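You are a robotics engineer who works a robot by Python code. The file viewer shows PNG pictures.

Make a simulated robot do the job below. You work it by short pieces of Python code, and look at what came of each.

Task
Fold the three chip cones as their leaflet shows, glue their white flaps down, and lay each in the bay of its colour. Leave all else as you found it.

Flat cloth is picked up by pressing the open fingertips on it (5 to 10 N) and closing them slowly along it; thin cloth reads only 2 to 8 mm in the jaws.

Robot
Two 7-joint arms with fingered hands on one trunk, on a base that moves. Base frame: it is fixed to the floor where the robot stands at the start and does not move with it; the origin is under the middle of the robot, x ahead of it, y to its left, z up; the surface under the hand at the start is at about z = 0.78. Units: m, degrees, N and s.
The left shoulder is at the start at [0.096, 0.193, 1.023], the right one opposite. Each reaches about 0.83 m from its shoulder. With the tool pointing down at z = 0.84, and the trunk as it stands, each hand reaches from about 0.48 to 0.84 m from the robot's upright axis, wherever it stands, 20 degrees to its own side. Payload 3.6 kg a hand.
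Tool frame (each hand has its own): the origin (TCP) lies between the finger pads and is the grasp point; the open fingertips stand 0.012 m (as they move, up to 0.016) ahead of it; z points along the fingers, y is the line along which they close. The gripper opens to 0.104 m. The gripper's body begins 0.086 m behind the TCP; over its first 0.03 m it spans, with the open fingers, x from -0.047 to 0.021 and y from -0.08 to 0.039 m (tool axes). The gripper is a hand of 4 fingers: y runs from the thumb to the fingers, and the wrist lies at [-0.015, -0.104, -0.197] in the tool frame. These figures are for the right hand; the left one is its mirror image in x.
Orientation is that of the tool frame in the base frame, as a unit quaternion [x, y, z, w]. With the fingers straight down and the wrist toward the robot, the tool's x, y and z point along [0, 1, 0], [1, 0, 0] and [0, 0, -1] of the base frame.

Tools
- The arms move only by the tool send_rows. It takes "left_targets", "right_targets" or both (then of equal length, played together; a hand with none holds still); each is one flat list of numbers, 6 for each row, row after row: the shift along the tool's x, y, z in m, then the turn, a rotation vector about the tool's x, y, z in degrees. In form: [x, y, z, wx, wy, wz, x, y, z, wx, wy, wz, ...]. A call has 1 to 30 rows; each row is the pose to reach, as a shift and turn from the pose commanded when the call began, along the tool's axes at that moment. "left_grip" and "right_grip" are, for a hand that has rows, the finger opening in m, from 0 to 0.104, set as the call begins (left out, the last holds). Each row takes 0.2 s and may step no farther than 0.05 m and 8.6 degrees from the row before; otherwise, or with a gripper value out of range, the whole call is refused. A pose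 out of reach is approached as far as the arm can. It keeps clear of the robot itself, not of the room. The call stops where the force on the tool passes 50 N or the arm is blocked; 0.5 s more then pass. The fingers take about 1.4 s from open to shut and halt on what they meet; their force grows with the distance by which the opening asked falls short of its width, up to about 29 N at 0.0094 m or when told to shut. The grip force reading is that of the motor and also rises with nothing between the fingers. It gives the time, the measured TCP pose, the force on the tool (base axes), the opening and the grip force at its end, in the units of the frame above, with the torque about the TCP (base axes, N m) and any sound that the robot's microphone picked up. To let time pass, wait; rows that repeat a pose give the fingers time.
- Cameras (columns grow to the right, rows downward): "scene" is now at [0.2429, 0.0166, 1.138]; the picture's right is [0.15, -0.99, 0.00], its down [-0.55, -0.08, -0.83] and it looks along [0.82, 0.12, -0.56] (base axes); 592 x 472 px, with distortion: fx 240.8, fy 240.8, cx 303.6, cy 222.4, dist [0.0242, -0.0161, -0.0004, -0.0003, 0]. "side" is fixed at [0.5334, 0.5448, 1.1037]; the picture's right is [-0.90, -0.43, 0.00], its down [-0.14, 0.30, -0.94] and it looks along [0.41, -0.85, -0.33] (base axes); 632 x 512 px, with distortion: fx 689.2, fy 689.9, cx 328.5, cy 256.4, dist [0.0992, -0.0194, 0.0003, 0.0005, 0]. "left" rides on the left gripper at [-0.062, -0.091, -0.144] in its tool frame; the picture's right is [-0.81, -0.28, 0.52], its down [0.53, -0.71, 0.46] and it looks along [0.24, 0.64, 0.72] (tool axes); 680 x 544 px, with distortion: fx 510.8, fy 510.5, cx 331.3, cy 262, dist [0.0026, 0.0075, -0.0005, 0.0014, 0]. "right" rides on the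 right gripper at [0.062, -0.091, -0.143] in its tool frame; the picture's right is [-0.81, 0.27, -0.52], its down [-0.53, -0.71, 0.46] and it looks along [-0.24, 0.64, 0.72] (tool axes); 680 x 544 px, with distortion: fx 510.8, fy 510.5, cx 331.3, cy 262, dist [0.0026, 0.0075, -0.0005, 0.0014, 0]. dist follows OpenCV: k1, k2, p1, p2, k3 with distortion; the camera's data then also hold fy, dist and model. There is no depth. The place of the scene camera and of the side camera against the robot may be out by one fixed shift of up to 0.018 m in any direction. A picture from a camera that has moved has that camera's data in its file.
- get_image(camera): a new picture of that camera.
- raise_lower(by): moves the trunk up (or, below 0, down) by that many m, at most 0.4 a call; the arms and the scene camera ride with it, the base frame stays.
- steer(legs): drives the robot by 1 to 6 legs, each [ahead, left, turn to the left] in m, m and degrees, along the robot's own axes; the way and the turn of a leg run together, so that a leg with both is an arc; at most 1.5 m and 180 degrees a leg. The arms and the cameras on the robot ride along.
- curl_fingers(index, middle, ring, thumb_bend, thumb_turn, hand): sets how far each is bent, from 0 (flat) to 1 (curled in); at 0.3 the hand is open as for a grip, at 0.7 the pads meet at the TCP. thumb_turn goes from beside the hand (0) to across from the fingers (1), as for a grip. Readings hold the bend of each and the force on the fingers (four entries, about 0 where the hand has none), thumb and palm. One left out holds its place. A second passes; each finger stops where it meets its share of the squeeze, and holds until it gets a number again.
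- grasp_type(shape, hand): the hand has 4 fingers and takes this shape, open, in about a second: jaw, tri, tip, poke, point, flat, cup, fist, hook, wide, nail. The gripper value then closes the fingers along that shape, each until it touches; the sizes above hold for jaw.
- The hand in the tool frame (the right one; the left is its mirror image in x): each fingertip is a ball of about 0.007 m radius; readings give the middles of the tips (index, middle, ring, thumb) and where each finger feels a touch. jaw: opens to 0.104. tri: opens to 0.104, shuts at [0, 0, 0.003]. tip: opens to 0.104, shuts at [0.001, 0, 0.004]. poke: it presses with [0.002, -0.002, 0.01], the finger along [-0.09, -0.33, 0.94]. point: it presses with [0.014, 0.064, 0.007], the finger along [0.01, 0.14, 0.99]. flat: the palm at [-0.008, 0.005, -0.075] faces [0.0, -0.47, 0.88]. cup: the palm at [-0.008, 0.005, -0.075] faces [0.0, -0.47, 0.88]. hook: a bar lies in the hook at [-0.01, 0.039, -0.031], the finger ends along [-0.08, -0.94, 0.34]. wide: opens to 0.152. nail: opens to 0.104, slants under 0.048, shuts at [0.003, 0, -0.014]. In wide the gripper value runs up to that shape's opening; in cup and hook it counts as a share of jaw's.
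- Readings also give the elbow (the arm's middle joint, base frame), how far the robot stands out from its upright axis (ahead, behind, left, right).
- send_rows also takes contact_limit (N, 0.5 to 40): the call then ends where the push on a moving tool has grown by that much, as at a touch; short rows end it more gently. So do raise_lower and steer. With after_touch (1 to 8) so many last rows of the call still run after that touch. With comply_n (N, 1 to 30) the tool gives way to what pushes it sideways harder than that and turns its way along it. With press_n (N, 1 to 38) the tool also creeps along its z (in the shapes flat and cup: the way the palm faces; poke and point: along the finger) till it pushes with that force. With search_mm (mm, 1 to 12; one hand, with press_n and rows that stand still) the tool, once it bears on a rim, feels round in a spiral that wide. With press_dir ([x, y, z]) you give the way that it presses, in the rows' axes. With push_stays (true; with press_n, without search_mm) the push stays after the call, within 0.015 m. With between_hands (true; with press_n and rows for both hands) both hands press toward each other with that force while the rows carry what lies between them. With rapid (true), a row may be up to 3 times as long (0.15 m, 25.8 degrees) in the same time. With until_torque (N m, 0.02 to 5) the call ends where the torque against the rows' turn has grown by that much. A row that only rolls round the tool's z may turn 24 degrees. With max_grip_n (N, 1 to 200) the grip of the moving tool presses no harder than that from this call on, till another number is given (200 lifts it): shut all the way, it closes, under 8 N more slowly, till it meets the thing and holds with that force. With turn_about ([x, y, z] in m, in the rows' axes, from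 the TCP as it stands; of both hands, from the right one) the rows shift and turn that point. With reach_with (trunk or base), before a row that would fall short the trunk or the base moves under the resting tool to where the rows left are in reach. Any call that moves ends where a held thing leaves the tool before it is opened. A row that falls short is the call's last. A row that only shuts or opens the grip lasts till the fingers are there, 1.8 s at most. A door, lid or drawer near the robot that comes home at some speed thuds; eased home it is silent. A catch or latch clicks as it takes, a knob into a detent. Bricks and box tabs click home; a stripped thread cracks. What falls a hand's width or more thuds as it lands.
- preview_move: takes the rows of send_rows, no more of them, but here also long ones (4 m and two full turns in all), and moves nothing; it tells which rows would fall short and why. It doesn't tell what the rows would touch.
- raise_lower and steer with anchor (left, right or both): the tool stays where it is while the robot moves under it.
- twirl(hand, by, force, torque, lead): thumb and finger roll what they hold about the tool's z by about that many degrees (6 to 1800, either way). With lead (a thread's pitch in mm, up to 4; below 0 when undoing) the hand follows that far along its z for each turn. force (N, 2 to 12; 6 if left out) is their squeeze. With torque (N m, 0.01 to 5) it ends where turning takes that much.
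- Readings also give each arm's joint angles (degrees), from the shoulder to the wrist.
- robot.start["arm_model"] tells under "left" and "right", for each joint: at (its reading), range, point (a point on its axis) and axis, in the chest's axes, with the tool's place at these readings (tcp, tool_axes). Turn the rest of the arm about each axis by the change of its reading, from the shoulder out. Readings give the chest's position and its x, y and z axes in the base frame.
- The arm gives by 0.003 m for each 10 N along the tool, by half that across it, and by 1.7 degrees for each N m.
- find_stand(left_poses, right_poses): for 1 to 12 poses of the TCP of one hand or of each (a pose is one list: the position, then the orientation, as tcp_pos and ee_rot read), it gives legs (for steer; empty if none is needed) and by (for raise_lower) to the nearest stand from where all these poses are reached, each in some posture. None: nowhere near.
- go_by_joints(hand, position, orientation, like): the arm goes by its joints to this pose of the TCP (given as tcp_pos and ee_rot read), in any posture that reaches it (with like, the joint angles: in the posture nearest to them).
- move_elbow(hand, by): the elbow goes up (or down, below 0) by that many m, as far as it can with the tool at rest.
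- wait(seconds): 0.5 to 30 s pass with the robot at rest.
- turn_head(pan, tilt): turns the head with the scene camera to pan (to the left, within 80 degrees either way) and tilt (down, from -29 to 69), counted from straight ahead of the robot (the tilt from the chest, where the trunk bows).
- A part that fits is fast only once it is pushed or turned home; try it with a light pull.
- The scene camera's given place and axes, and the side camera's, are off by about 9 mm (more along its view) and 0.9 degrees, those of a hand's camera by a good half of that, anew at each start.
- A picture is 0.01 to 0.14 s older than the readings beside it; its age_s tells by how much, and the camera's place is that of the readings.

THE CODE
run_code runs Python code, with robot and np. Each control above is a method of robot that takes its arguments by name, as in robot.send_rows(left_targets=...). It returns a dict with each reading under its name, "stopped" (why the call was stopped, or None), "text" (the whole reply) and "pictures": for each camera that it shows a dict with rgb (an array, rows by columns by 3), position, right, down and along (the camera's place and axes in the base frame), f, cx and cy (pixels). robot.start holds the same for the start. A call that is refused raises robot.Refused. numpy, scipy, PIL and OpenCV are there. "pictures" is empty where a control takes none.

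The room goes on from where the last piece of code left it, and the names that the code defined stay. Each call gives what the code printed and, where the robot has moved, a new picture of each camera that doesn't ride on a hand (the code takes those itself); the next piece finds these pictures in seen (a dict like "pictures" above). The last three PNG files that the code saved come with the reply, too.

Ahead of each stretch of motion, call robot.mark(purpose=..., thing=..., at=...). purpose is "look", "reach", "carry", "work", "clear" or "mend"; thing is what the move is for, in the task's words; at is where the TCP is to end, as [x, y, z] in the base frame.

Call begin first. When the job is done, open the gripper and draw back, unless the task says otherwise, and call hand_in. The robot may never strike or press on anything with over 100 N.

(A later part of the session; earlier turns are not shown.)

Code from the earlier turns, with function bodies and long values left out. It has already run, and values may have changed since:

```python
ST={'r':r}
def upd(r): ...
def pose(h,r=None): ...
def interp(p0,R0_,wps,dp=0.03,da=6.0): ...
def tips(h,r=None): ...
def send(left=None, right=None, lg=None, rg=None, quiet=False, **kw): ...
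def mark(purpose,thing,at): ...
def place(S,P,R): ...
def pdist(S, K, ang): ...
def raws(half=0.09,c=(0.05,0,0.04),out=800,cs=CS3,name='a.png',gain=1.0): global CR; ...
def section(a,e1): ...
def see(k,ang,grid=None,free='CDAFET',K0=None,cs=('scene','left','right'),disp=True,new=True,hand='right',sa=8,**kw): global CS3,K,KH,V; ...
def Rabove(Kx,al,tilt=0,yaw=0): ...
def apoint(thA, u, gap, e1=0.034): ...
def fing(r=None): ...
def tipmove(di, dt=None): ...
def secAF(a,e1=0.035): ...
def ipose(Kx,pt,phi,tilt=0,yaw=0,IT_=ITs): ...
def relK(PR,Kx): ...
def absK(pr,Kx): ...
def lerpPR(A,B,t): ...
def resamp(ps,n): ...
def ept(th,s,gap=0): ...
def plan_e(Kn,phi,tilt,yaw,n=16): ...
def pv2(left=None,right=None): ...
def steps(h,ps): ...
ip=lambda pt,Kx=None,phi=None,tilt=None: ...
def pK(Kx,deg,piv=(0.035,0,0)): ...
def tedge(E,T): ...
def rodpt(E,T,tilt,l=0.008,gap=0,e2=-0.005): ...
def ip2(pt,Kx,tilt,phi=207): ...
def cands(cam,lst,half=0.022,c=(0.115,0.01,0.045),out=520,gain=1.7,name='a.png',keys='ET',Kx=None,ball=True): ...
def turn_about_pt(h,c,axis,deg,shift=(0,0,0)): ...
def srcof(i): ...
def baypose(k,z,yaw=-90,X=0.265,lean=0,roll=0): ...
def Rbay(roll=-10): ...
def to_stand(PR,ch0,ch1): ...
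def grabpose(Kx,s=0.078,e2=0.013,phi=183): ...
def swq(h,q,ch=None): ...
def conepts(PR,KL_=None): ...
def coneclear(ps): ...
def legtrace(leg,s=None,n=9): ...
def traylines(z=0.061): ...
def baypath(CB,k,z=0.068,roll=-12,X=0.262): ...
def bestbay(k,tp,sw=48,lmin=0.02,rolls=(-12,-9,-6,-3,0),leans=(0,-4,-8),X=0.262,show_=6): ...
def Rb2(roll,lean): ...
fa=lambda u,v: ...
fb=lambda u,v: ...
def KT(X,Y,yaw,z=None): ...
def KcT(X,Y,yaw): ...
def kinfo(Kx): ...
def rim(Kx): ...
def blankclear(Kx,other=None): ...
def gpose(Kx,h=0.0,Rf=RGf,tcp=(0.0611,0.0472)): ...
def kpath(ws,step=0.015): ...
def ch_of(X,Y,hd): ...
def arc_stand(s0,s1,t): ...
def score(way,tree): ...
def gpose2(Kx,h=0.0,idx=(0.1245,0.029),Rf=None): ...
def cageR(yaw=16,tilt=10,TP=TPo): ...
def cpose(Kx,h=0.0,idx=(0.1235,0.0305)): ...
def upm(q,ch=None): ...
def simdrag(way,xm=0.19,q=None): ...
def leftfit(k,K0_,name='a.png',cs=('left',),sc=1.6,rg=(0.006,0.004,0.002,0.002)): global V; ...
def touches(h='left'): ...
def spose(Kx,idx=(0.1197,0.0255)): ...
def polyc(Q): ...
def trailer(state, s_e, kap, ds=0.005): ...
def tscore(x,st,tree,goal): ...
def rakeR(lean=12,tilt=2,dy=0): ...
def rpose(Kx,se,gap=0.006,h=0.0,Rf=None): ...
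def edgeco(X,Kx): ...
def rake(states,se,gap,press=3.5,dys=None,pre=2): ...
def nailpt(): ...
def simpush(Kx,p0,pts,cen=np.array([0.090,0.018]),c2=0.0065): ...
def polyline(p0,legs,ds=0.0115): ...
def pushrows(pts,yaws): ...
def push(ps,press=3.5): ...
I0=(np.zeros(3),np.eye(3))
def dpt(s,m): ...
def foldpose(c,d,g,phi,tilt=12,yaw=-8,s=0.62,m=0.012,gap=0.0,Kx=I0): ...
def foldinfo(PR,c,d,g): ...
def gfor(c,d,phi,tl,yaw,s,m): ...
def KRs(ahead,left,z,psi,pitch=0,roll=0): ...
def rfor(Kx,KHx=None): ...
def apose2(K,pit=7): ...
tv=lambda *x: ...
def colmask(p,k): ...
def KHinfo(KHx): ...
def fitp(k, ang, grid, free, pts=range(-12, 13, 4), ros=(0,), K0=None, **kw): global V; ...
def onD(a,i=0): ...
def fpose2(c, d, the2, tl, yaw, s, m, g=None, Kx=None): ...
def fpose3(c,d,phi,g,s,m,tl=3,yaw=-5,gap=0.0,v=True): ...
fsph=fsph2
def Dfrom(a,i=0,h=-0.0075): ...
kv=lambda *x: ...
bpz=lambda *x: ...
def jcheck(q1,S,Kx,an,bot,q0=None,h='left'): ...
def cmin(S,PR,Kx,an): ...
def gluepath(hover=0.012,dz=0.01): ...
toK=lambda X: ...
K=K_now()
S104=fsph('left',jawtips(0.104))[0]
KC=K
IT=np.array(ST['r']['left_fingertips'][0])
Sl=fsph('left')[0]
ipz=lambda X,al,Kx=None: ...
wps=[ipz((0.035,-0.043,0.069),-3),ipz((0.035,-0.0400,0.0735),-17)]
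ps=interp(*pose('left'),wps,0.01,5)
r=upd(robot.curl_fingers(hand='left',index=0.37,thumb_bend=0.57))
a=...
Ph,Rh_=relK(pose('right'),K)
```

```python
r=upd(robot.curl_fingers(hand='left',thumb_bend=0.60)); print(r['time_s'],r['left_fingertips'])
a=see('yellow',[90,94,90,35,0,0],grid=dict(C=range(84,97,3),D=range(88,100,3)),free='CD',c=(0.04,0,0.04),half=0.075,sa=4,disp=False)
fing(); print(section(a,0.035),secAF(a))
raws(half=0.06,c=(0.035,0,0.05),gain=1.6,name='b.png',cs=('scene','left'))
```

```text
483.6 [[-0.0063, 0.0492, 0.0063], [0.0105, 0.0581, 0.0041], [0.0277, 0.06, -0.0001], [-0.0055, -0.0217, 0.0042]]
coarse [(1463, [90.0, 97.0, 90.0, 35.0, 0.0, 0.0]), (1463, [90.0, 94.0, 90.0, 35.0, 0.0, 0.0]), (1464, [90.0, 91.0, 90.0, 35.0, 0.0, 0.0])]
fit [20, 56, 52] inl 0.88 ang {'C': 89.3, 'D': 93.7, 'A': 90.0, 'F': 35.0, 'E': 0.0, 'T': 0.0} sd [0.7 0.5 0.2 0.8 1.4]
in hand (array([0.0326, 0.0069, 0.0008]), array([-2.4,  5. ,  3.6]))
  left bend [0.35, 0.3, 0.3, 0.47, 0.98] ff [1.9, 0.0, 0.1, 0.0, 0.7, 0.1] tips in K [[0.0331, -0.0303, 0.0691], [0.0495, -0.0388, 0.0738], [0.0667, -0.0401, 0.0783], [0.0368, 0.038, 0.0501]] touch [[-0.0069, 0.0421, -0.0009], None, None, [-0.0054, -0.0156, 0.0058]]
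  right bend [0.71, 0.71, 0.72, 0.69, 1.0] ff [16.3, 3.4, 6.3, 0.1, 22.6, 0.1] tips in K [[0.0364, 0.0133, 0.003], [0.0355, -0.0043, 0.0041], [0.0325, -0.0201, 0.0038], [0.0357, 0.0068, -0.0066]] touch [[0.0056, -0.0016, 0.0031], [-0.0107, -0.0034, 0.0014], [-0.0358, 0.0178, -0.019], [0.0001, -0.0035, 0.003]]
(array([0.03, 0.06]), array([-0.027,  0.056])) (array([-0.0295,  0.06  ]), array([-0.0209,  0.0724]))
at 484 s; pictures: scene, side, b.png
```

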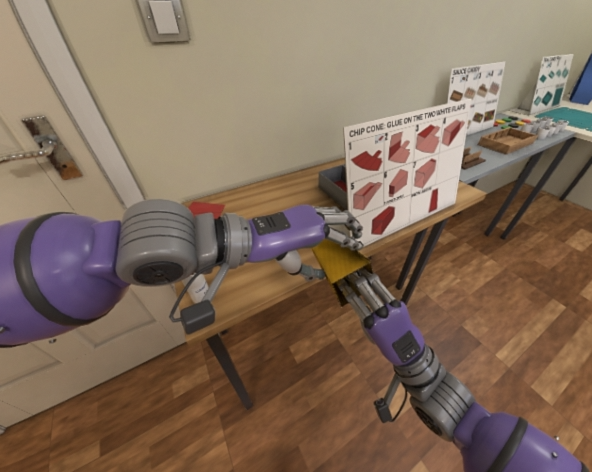

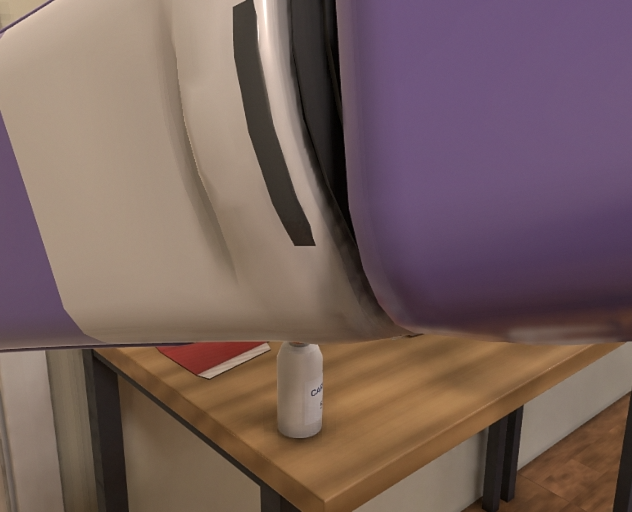

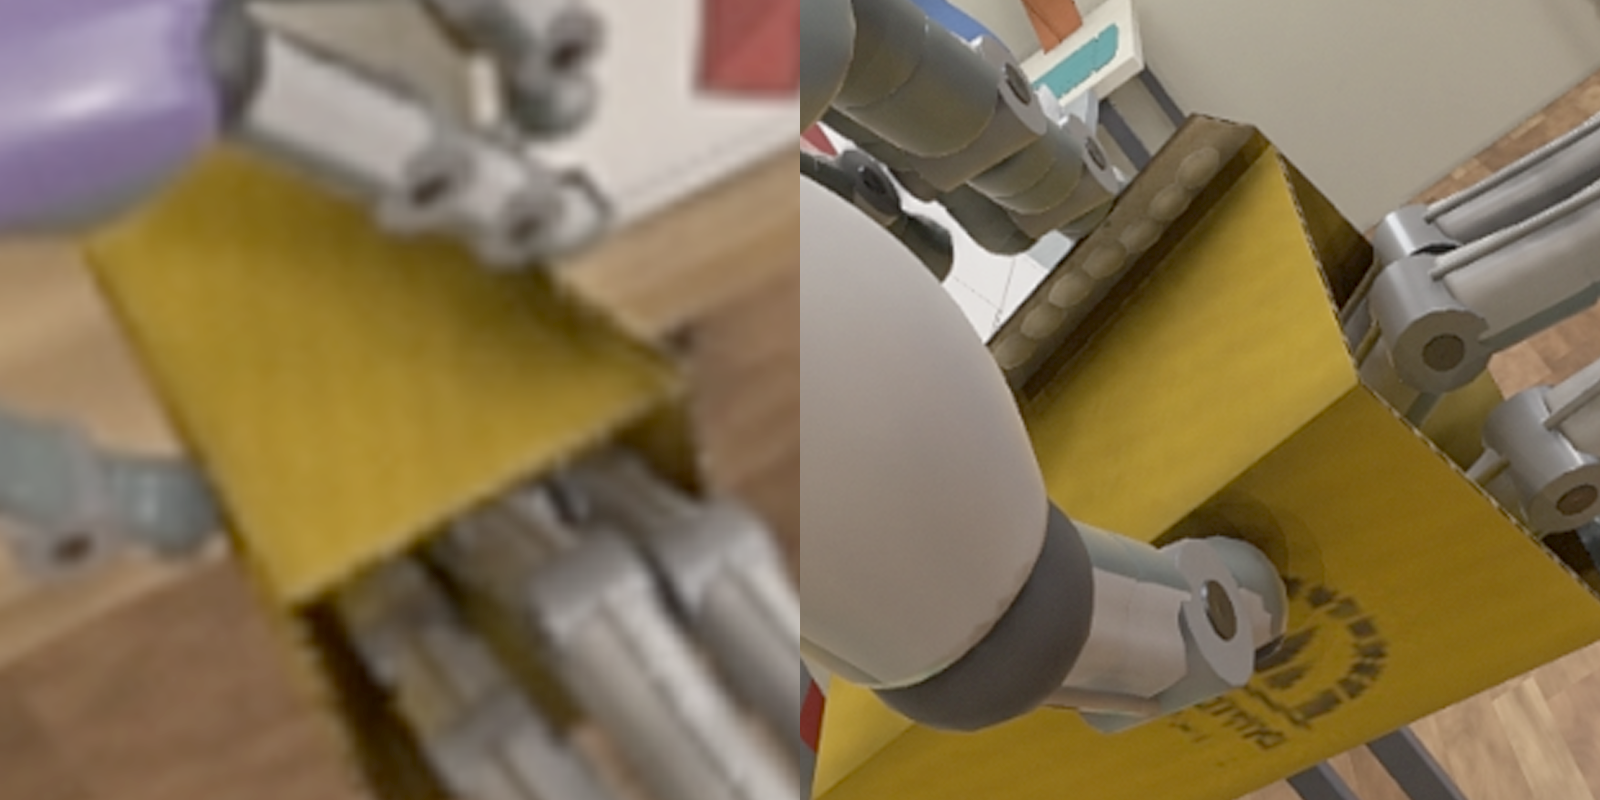

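```python
mark('work','long white flap',pose('right')[0])
r=upd(robot.curl_fingers(hand='right',ring=0.35)); print(r['time_s'],r['right_fingertips'])
a=see('yellow',[90,90,90,40,0,0],grid=dict(C=range(84,97,3),D=range(82,100,3)),free='CD',c=(0.04,0,0.04),half=0.075,sa=4,disp=False)
fing(); print(section(a,0.035),secAF(a))
raws(half=0.06,c=(0.035,0,0.05),gain=1.6,name='b.png',cs=('scene','left'))
```

```text
484.9 [[0.0063, 0.0022, 0.004], [-0.0113, 0.0037, 0.0033], [-0.0278, 0.0353, 0.006], [0.0005, -0.0073, 0.0013]]
coarse [(1574, [90.0, 91.0, 90.0, 40.0, 0.0, 0.0]), (1576, [90.0, 88.0, 90.0, 40.0, 0.0, 0.0]), (1576, [90.0, 94.0, 90.0, 40.0, 0.0, 0.0])]
fit [18, 58, 53] inl 0.96 ang {'C': 91.4, 'D': 92.0, 'A': 90.0, 'F': 40.0, 'E': 0.0, 'T': 0.0} sd [0.6 0.4 0.2 0.8 0.9]
in hand (array([ 0.0328,  0.0067, -0.0004]), array([-2.9,  4.9,  0.5]))
  left bend [0.36, 0.3, 0.3, 0.47, 0.98] ff [1.5, 0.0, 0.0, 0.1, 1.5, 0.0] tips in K [[0.0338, -0.0337, 0.066], [0.0504, -0.0424, 0.0702], [0.0675, -0.0438, 0.0746], [0.0369, 0.0355, 0.0507]] touch [[-0.0073, 0.0429, -0.0013], None, None, [-0.004, -0.0163, 0.0053]]
  right bend [0.7, 0.71, 0.47, 0.7, 1.0] ff [12.6, 5.0, 0.3, 0.0, 19.1, 0.0] tips in K [[0.0362, 0.0132, 0.0021], [0.0363, -0.0044, 0.0038], [0.0371, -0.0205, 0.0357], [0.0347, 0.0072, -0.0075]] touch [[0.0061, -0.001, 0.0038], [-0.0108, -0.0006, 0.0026], [-0.0358, 0.0414, -0.0135], [0.0002, -0.0018, 0.0032]]
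(array([0.028, 0.06 ]), array([-0.029,  0.055])) (array([-0.0295,  0.06  ]), array([-0.0198,  0.0716]))
at 485 s; pictures: scene, side, b.png
```

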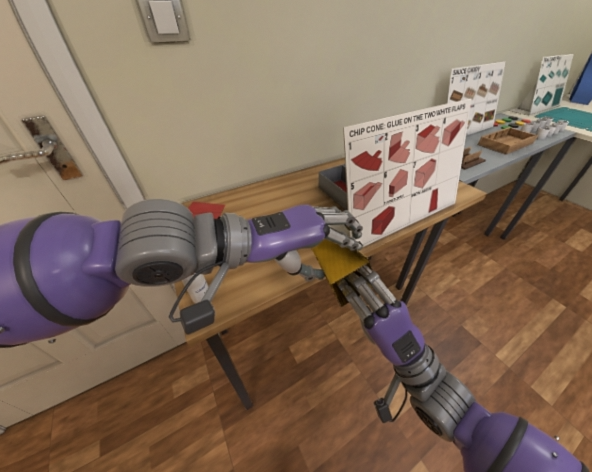

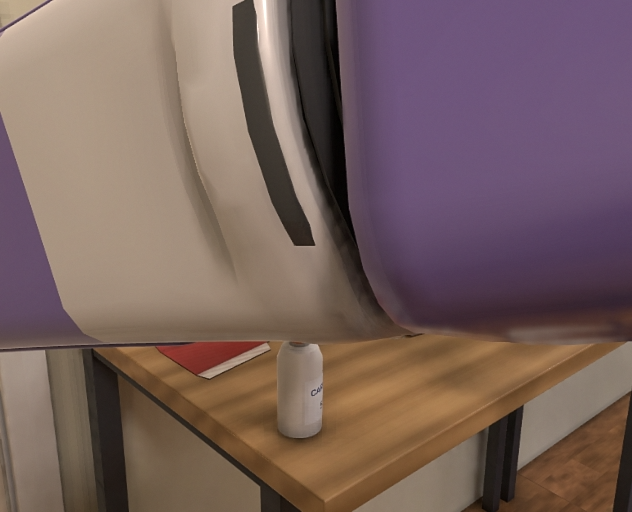

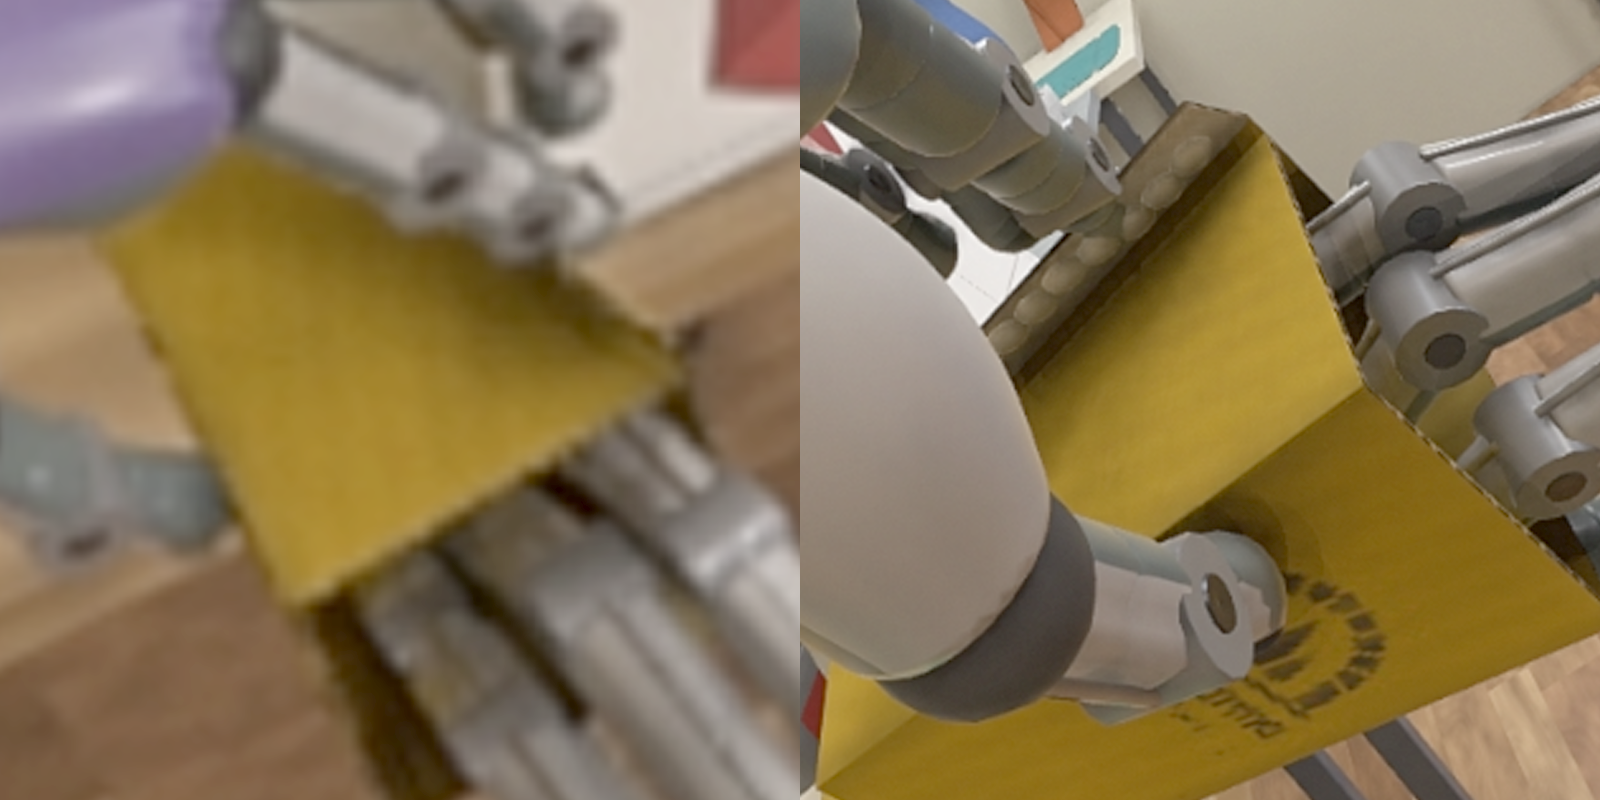

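```python
T=toK(tips('left')); PR=tipmove((0.002,0.0735-T[0,2]),0.0005); mark('work','long white flap',PR[0])
r=send(left=interp(*pose('left'),[PR],0.003,2.5),quiet=True); print(r['time_s'],r['right_fingertips'][2]); fing()
r=upd(robot.curl_fingers(hand='left',index=0.47)); print(r['time_s'],r['left_fingertips'],r['right_fingertips'][2])
a=see('yellow',[90,90,90,60,0,0],grid=dict(C=range(84,97,3),D=range(82,100,3)),free='CD',c=(0.04,0,0.04),half=0.075,sa=4,disp=False)
fing(); print(section(a,0.035),secAF(a))
raws(half=0.06,c=(0.035,0,0.05),gain=1.6,name='b.png',cs=('scene','left'))
```

```text
486.1 [-0.032, 0.055, 0.0011]
  left bend [0.36, 0.3, 0.3, 0.47, 0.98] ff [1.9, 0.1, 0.1, 0.1, 0.8, 0.1] tips in K [[0.036, -0.0329, 0.0723], [0.0517, -0.0417, 0.0776], [0.0688, -0.0426, 0.0822], [0.0382, 0.0338, 0.0503]] touch [[-0.0065, 0.0454, 0.0023], None, None, [-0.0059, -0.016, 0.0064]]
  right bend [0.7, 0.71, 0.33, 0.71, 1.0] ff [13.1, 6.5, 2.4, 0.0, 18.4, 0.0] tips in K [[0.0363, 0.0135, 0.0023], [0.0363, -0.0036, 0.0044], [0.0308, -0.0244, 0.0552], [0.0353, 0.0065, -0.0067]] touch [[0.0058, -0.0012, 0.0037], [-0.0111, -0.0004, 0.0032], [-0.0323, 0.06, -0.0004], [0.0004, -0.002, 0.002]]
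487.4 [[-0.0074, 0.0569, 0.0043], [0.0105, 0.0581, 0.0041], [0.0277, 0.06, -0.0001], [-0.0038, -0.0199, 0.004]] [-0.03, 0.0466, 0.0028]
coarse [(1529, [93.0, 82.0, 90.0, 60.0, 0.0, 0.0]), (1627, [96.0, 82.0, 90.0, 60.0, 0.0, 0.0]), (1681, [90.0, 82.0, 90.0, 60.0, 0.0, 0.0])]
fit [13, 51, 51] inl 0.96 ang {'C': 96.2, 'D': 79.9, 'A': 90.0, 'F': 60.0, 'E': 0.0, 'T': 0.0} sd [0.7 0.5 0.2 0.8 1.2]
in hand (array([ 0.0322,  0.0069, -0.0006]), array([-2.9,  4.4, -1.4]))
  left bend [0.31, 0.3, 0.3, 0.46, 0.98] ff [0.7, 0.0, 0.0, 0.0, 0.3, 0.1] tips in K [[0.0339, -0.0423, 0.0746], [0.0518, -0.044, 0.075], [0.069, -0.045, 0.0794], [0.0397, 0.0306, 0.051]] touch [[-0.009, 0.0518, 0.0035], None, None, None]
  right bend [0.7, 0.71, 0.39, 0.7, 1.0] ff [12.6, 5.4, 0.0, 0.0, 18.6, 0.0] tips in K [[0.0357, 0.0133, 0.0021], [0.0357, -0.0039, 0.0035], [0.0329, -0.0241, 0.0455], [0.0346, 0.0066, -0.0071]] touch [[0.0055, -0.0014, 0.0048], [-0.0107, 0.0003, 0.003], None, [-0.0006, -0.0024, 0.0029]]
(array([0.023, 0.06 ]), array([-0.034,  0.062])) (array([-0.0295,  0.06  ]), array([-0.0165,  0.0674]))
at 488 s; pictures: scene, side, b.png
```

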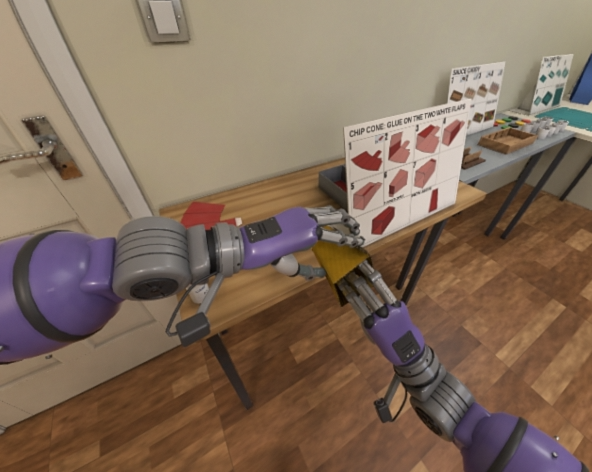

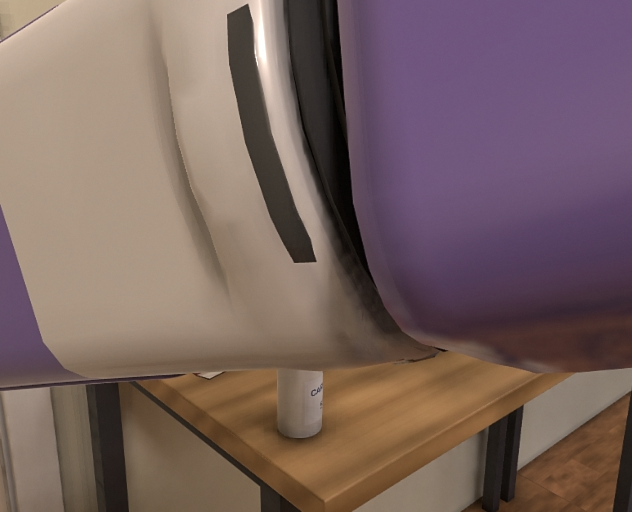

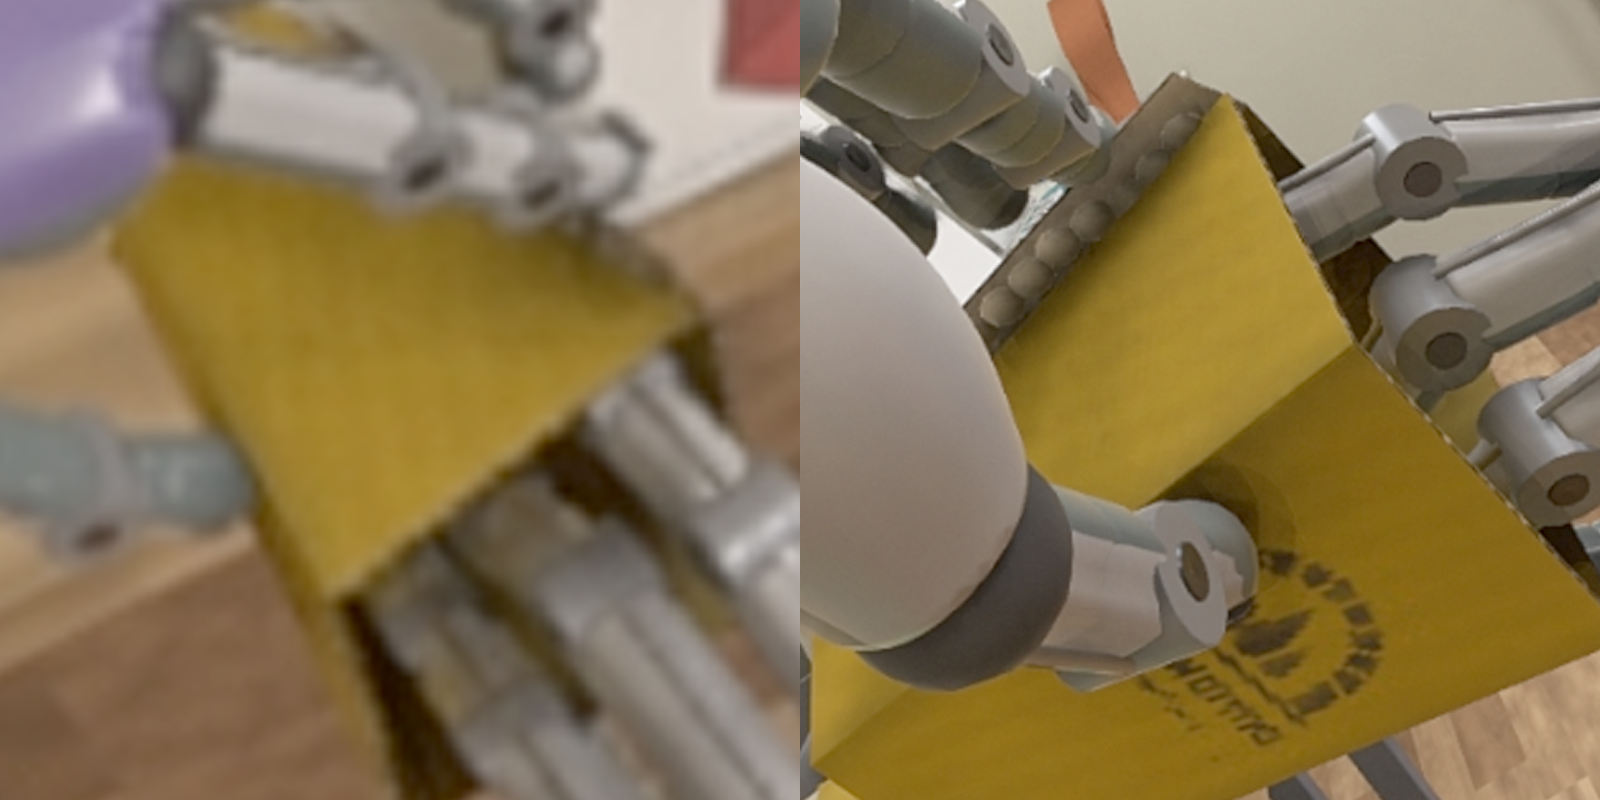

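```python
P,R=pose('left'); PR=(P+kv(0.001,-0.003,0.005),R); mark('work','long white flap',PR[0])
r=send(left=[PR]*5,lg=0.049,max_grip_n=10); print(r['left_fingertips'],r['right_fingertips'][2])
a=see('yellow',[90,88,90,60,0,0],grid=dict(C=range(81,99,3),D=range(76,100,3)),free='CD',c=(0.04,0,0.04),half=0.075,sa=4,disp=False)
fing(); print(section(a,0.035),secAF(a))
raws(half=0.06,c=(0.035,0,0.05),gain=1.6,name='b.png',cs=('scene','left'))
```

```text
t 489.1 stopped: None
  left p [0.5395, -0.0133, 0.9619] q [0.912, -0.233, -0.074, 0.33] F [0.2, 0.9, 0.7] open 0.057 gf 9.7 ff [0.0, 0.0, 0.0, 0.0, 0.2, 0.0] J [87.1, 53.9, -66.6, 126.3, 56.3, -21.5, 14.3] elb [0.7851, 0.4154, 1.0211]
  > left joints allow a turn about the tool's z of: [0.0, -100.0]
[[-0.006, 0.0482, 0.0047], [0.0108, 0.0416, 0.004], [0.0284, 0.0452, -0.0003], [-0.0011, -0.0137, 0.0013]] [-0.03, 0.0466, 0.0028]
coarse [(3501, [96.0, 79.0, 90.0, 60.0, 0.0, 0.0]), (3512, [96.0, 76.0, 90.0, 60.0, 0.0, 0.0]), (3697, [93.0, 79.0, 90.0, 60.0, 0.0, 0.0])]
fit [15, 50, 50] inl 0.97 ang {'C': 98.4, 'D': 76.8, 'A': 90.0, 'F': 60.0, 'E': 0.0, 'T': 0.0} sd [0.7 0.5 0.2 0.9 0.7]
in hand (array([ 0.032 ,  0.0059, -0.001 ]), array([-3.4,  6.2,  1.5]))
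  left bend [0.37, 0.44, 0.41, 0.61, 1.0] ff [0.0, 0.0, 0.0, 0.0, 0.2, 0.0] tips in K [[0.035, -0.0335, 0.078], [0.052, -0.0275, 0.0767], [0.0694, -0.0298, 0.0824], [0.0418, 0.0253, 0.059]] touch None
  right bend [0.7, 0.71, 0.39, 0.7, 1.0] ff [13.0, 5.5, 0.0, 0.1, 18.6, 0.1] tips in K [[0.0356, 0.0118, 0.0029], [0.035, -0.0047, 0.0031], [0.0316, -0.0227, 0.0465], [0.0347, 0.007, -0.0079]] touch [[0.0055, 0.0, 0.0042], [-0.0102, -0.0013, 0.0024], None, [-0.0005, -0.0018, 0.0035]]
(array([0.021, 0.059]), array([-0.037,  0.063])) (array([-0.0295,  0.06  ]), array([-0.0165,  0.0674]))
at 490 s; pictures: scene, side, b.png
```

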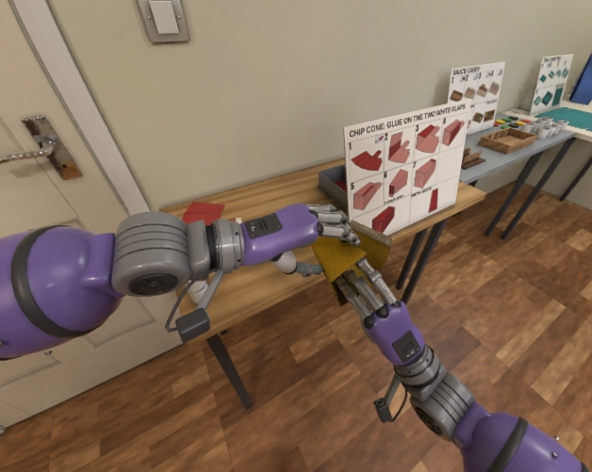

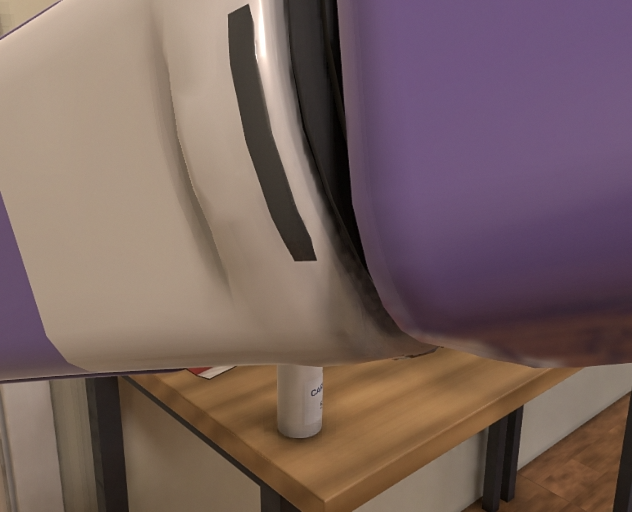

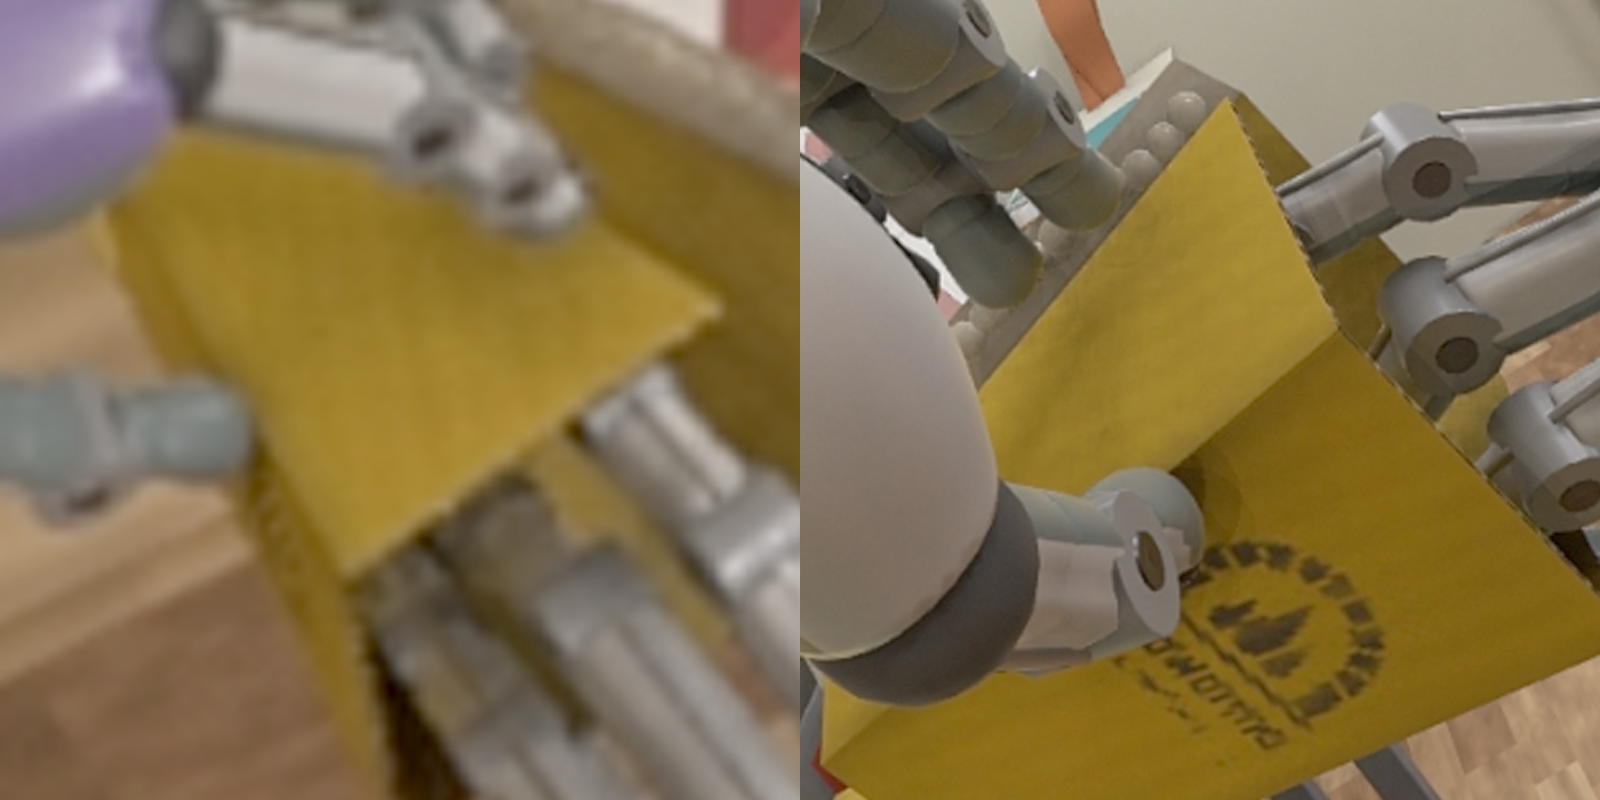

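```python
a=see('yellow',[98,77,52,10,0,0],grid=dict(A=range(35,70,5),F=range(0,50,10)),free='CDAF',c=(0.04,-0.02,0.04),half=0.085,sa=8,new=False)
print(secAF(a),section(a,0.035))
```

```text
coarse [(1869, [98.0, 77.0, 60.0, 40.0, 0.0, 0.0]), (1976, [98.0, 77.0, 60.0, 30.0, 0.0, 0.0]), (1995, [98.0, 77.0, 65.0, 30.0, 0.0, 0.0])]
fit [18, 54, 50] inl 0.97 ang {'C': 98.3, 'D': 76.9, 'A': 50.3, 'F': 69.2, 'E': 0.0, 'T': 0.0} sd [0.7 0.5 0.2 0.9 0.7 1.7 6.2]
in hand (array([ 0.0319,  0.0059, -0.0011]), array([-3.3,  6.2,  1.6]))
(array([-0.0686,  0.0468]), array([-0.0612,  0.0599])) (array([0.021, 0.059]), array([-0.037,  0.063]))
at 490 s; pictures: a.png
```

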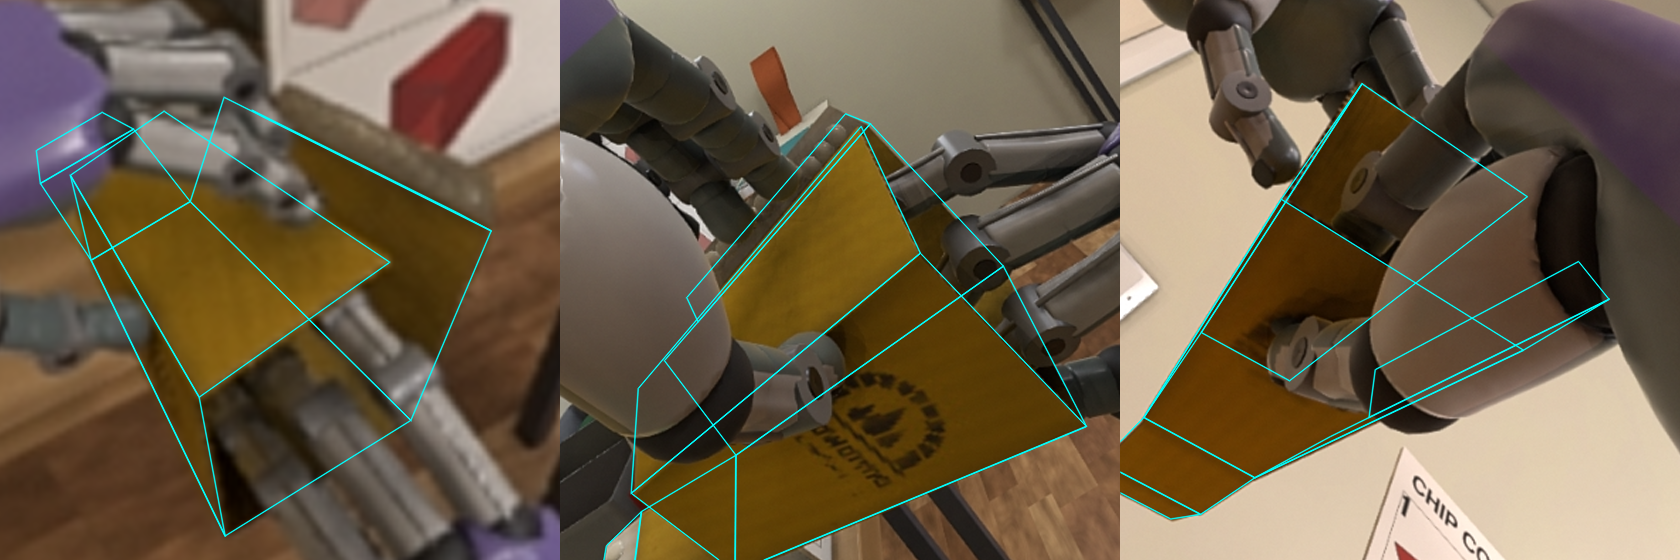

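```python
a[3]=15; print(secAF(a)); KC=K
def jpz(X,al,g,Kx=None):
    Kx=Kx or K; R_=Rabove(Kx,al); return Kx[0]+Kx[1]@np.array(X)-R_@np.array([-0.006,g/2+0.0062,0.004]),R_
P1=jpz((0.035,-0.087,0.075),-12.5,0.104); P2=jpz((0.035,-0.088,0.050),-0.5,0.104)
ps=[pose('left')]*3+interp(*pose('left'),[P1],0.009,4)+interp(*P1,[P2],0.012,4)
print([(cmin(S104[:30],x,K,a),cmin(S104[30:],x,K,a)[2]) for x in ps[6:]])
mark('mend','long white flap',P2[0])
r=send(left=ps,lg=0.104); print(r['left_fingertips']); fing()
a=see('yellow',[97,77,50,15,0,0],grid=dict(C=range(88,106,3),D=range(70,90,3)),free='CDA',c=(0.04,-0.02,0.04),half=0.085,sa=4); print(secAF(a),section(a,0.035))
```

```text
(array([-0.0686,  0.0468]), array([-0.0752,  0.0608]))
[(('F', 9, 0.009), 0.005), (('F', 9, 0.011), -0.002), (('F', 9, 0.006), -0.002), (('F', 8, 0.005), -0.001), (('F', 8, 0.004), -0.001)]
t 497.3 stopped: None
  left p [0.518, -0.0525, 0.9655] q [0.959, -0.231, -0.042, 0.158] F [-1.0, 0.3, -0.7] open 0.1062 gf 0.1 ff [0.0, 0.1, 0.0, 0.0, 0.2, 0.1] J [103.0, 37.6, -70.2, 116.1, 65.8, -49.6, 18.1] elb [0.7692, 0.3161, 1.0547]
  > left joints allow a turn about the tool's z of: [180.0, -150.0]
[[-0.0058, 0.0592, 0.0029], [0.0112, 0.0598, 0.004], [0.0281, 0.0596, 0.0001], [0.0004, -0.0605, 0.0009]]
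  left bend [0.31, 0.3, 0.3, 0.34, 0.97] ff [0.0, 0.1, 0.0, 0.0, 0.2, 0.1] tips in K [[0.0355, -0.0897, 0.0522], [0.0525, -0.0903, 0.0512], [0.0694, -0.09, 0.0551], [0.0415, 0.03, 0.0531]] touch None
  right bend [0.7, 0.71, 0.39, 0.7, 1.0] ff [12.9, 5.6, 0.0, 0.1, 18.6, 0.0] tips in K [[0.0355, 0.0117, 0.0028], [0.0366, -0.0046, 0.0036], [0.0335, -0.0227, 0.047], [0.0347, 0.0069, -0.008]] touch [[0.0062, -0.0002, 0.0038], [-0.0106, -0.0011, 0.0034], None, [0.0006, -0.0018, 0.0028]]
coarse [(3282, [97.0, 88.0, 50.0, 15.0, 0.0, 0.0]), (3291, [100.0, 85.0, 50.0, 15.0, 0.0, 0.0]), (3308, [100.0, 88.0, 50.0, 15.0, 0.0, 0.0])]
fit [26, 40, 51] inl 0.93 ang {'C': 99.8, 'D': 82.5, 'A': 49.1, 'F': 15.0, 'E': 0.0, 'T': 0.0} sd [0.7 0.5 0.2 0.9 0.8 1.6]
in hand (array([ 0.0326,  0.0061, -0.0007]), array([-3.2,  6.4,  1.4]))
(array([-0.0696,  0.0461]), array([-0.0765,  0.0599])) (array([0.019, 0.059]), array([-0.038,  0.056]))
at 497 s; pictures: scene, side, a.png
```

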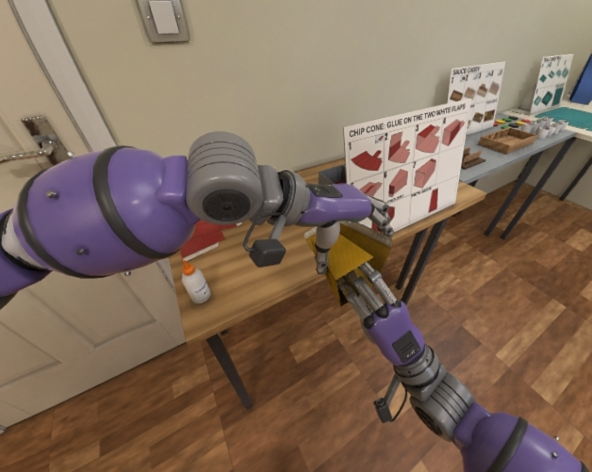

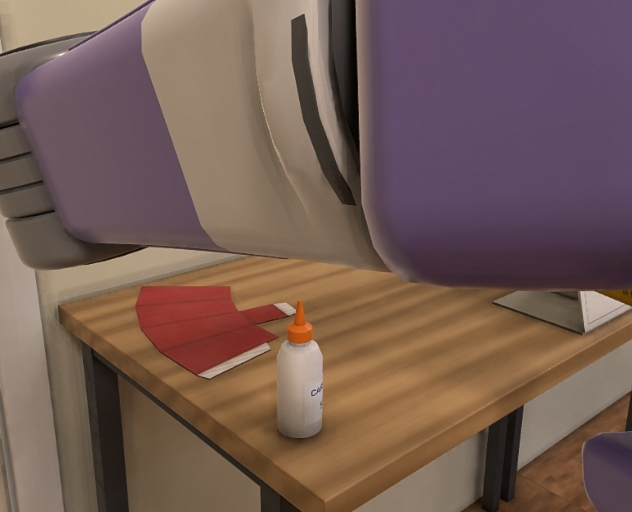

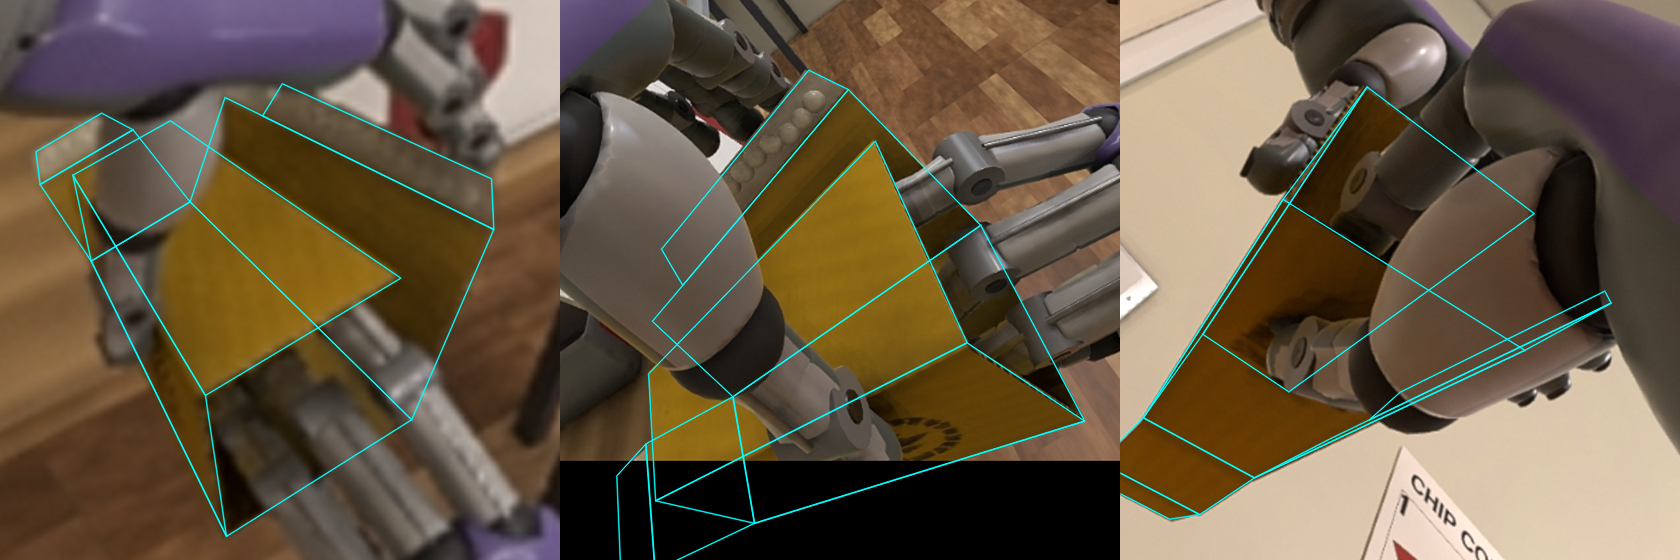

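```python
P3=jpz((0.035,-0.052,0.0645),-10,0.070); mark('mend','long white flap',P3[0])
ps=interp(*pose('left'),[P3+(3,)],0.01,5)+[P3]*3
r=send(left=ps,lg=0.070,max_grip_n=12); print(r['left_fingertips'])
a=see('yellow',[97,83,77,15,0,0],grid=dict(C=range(88,106,3),D=range(76,95,3),A=range(70,86,3)),free='CDA',c=(0.04,0,0.04),half=0.075,sa=4); fing(); print(secAF(a),section(a,0.035))
raws(half=0.06,c=(0.035,0,0.05),gain=1.6,name='b.png',cs=('scene','left'))
```

```text
t 499.0 stopped: None
  left p [0.526, -0.0329, 0.9642] q [0.943, -0.227, -0.063, 0.235] F [0.5, -0.6, -1.1] open 0.063 gf 1.5 ff [0.6, 0.0, 0.1, 0.0, 1.0, 0.1] J [96.3, 45.7, -68.4, 122.5, 60.8, -38.1, 18.5] elb [0.781, 0.3619, 1.0369]
  > left joints allow a turn about the tool's z of: [190.0, -140.0]
[[-0.0055, 0.0386, 0.0045], [0.0109, 0.0381, 0.0035], [0.028, 0.0343, 0.0006], [-0.0002, -0.0369, 0.0029]]
coarse [(1621, [103.0, 76.0, 85.0, 15.0, 0.0, 0.0]), (1622, [103.0, 82.0, 85.0, 15.0, 0.0, 0.0]), (1625, [103.0, 88.0, 85.0, 15.0, 0.0, 0.0])]
fit [28, 38, 45] inl 0.99 ang {'C': 102.7, 'D': 78.3, 'A': 81.2, 'F': 15.0, 'E': 0.0, 'T': 0.0} sd [0.8 0.5 0.2 0.9 1.3 0.8]
in hand (array([ 0.034 ,  0.0061, -0.0002]), array([-2.9,  6.1,  0.9]))
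  left bend [0.45, 0.46, 0.49, 0.46, 1.0] ff [0.6, 0.0, 0.1, 0.0, 1.0, 0.1] tips in K [[0.0355, -0.0495, 0.0622], [0.0519, -0.049, 0.0631], [0.0691, -0.0449, 0.0653], [0.0413, 0.0252, 0.0518]] touch [[-0.0069, 0.0332, 0.003], None, None, [-0.0005, -0.031, 0.0057]]
  right bend [0.7, 0.71, 0.39, 0.7, 1.0] ff [13.0, 5.6, 0.1, 0.0, 18.7, 0.0] tips in K [[0.0376, 0.012, 0.0038], [0.0385, -0.0044, 0.0044], [0.0348, -0.0232, 0.0465], [0.0367, 0.0073, -0.0071]] touch [[0.0059, -0.0002, 0.0036], [-0.0105, -0.0008, 0.0031], None, [0.0001, -0.0018, 0.0025]]
(array([-0.0388,  0.0595]), array([-0.0372,  0.0747])) (array([0.016, 0.058]), array([-0.041,  0.056]))
at 499 s; pictures: scene, side, a.png, b.png
```

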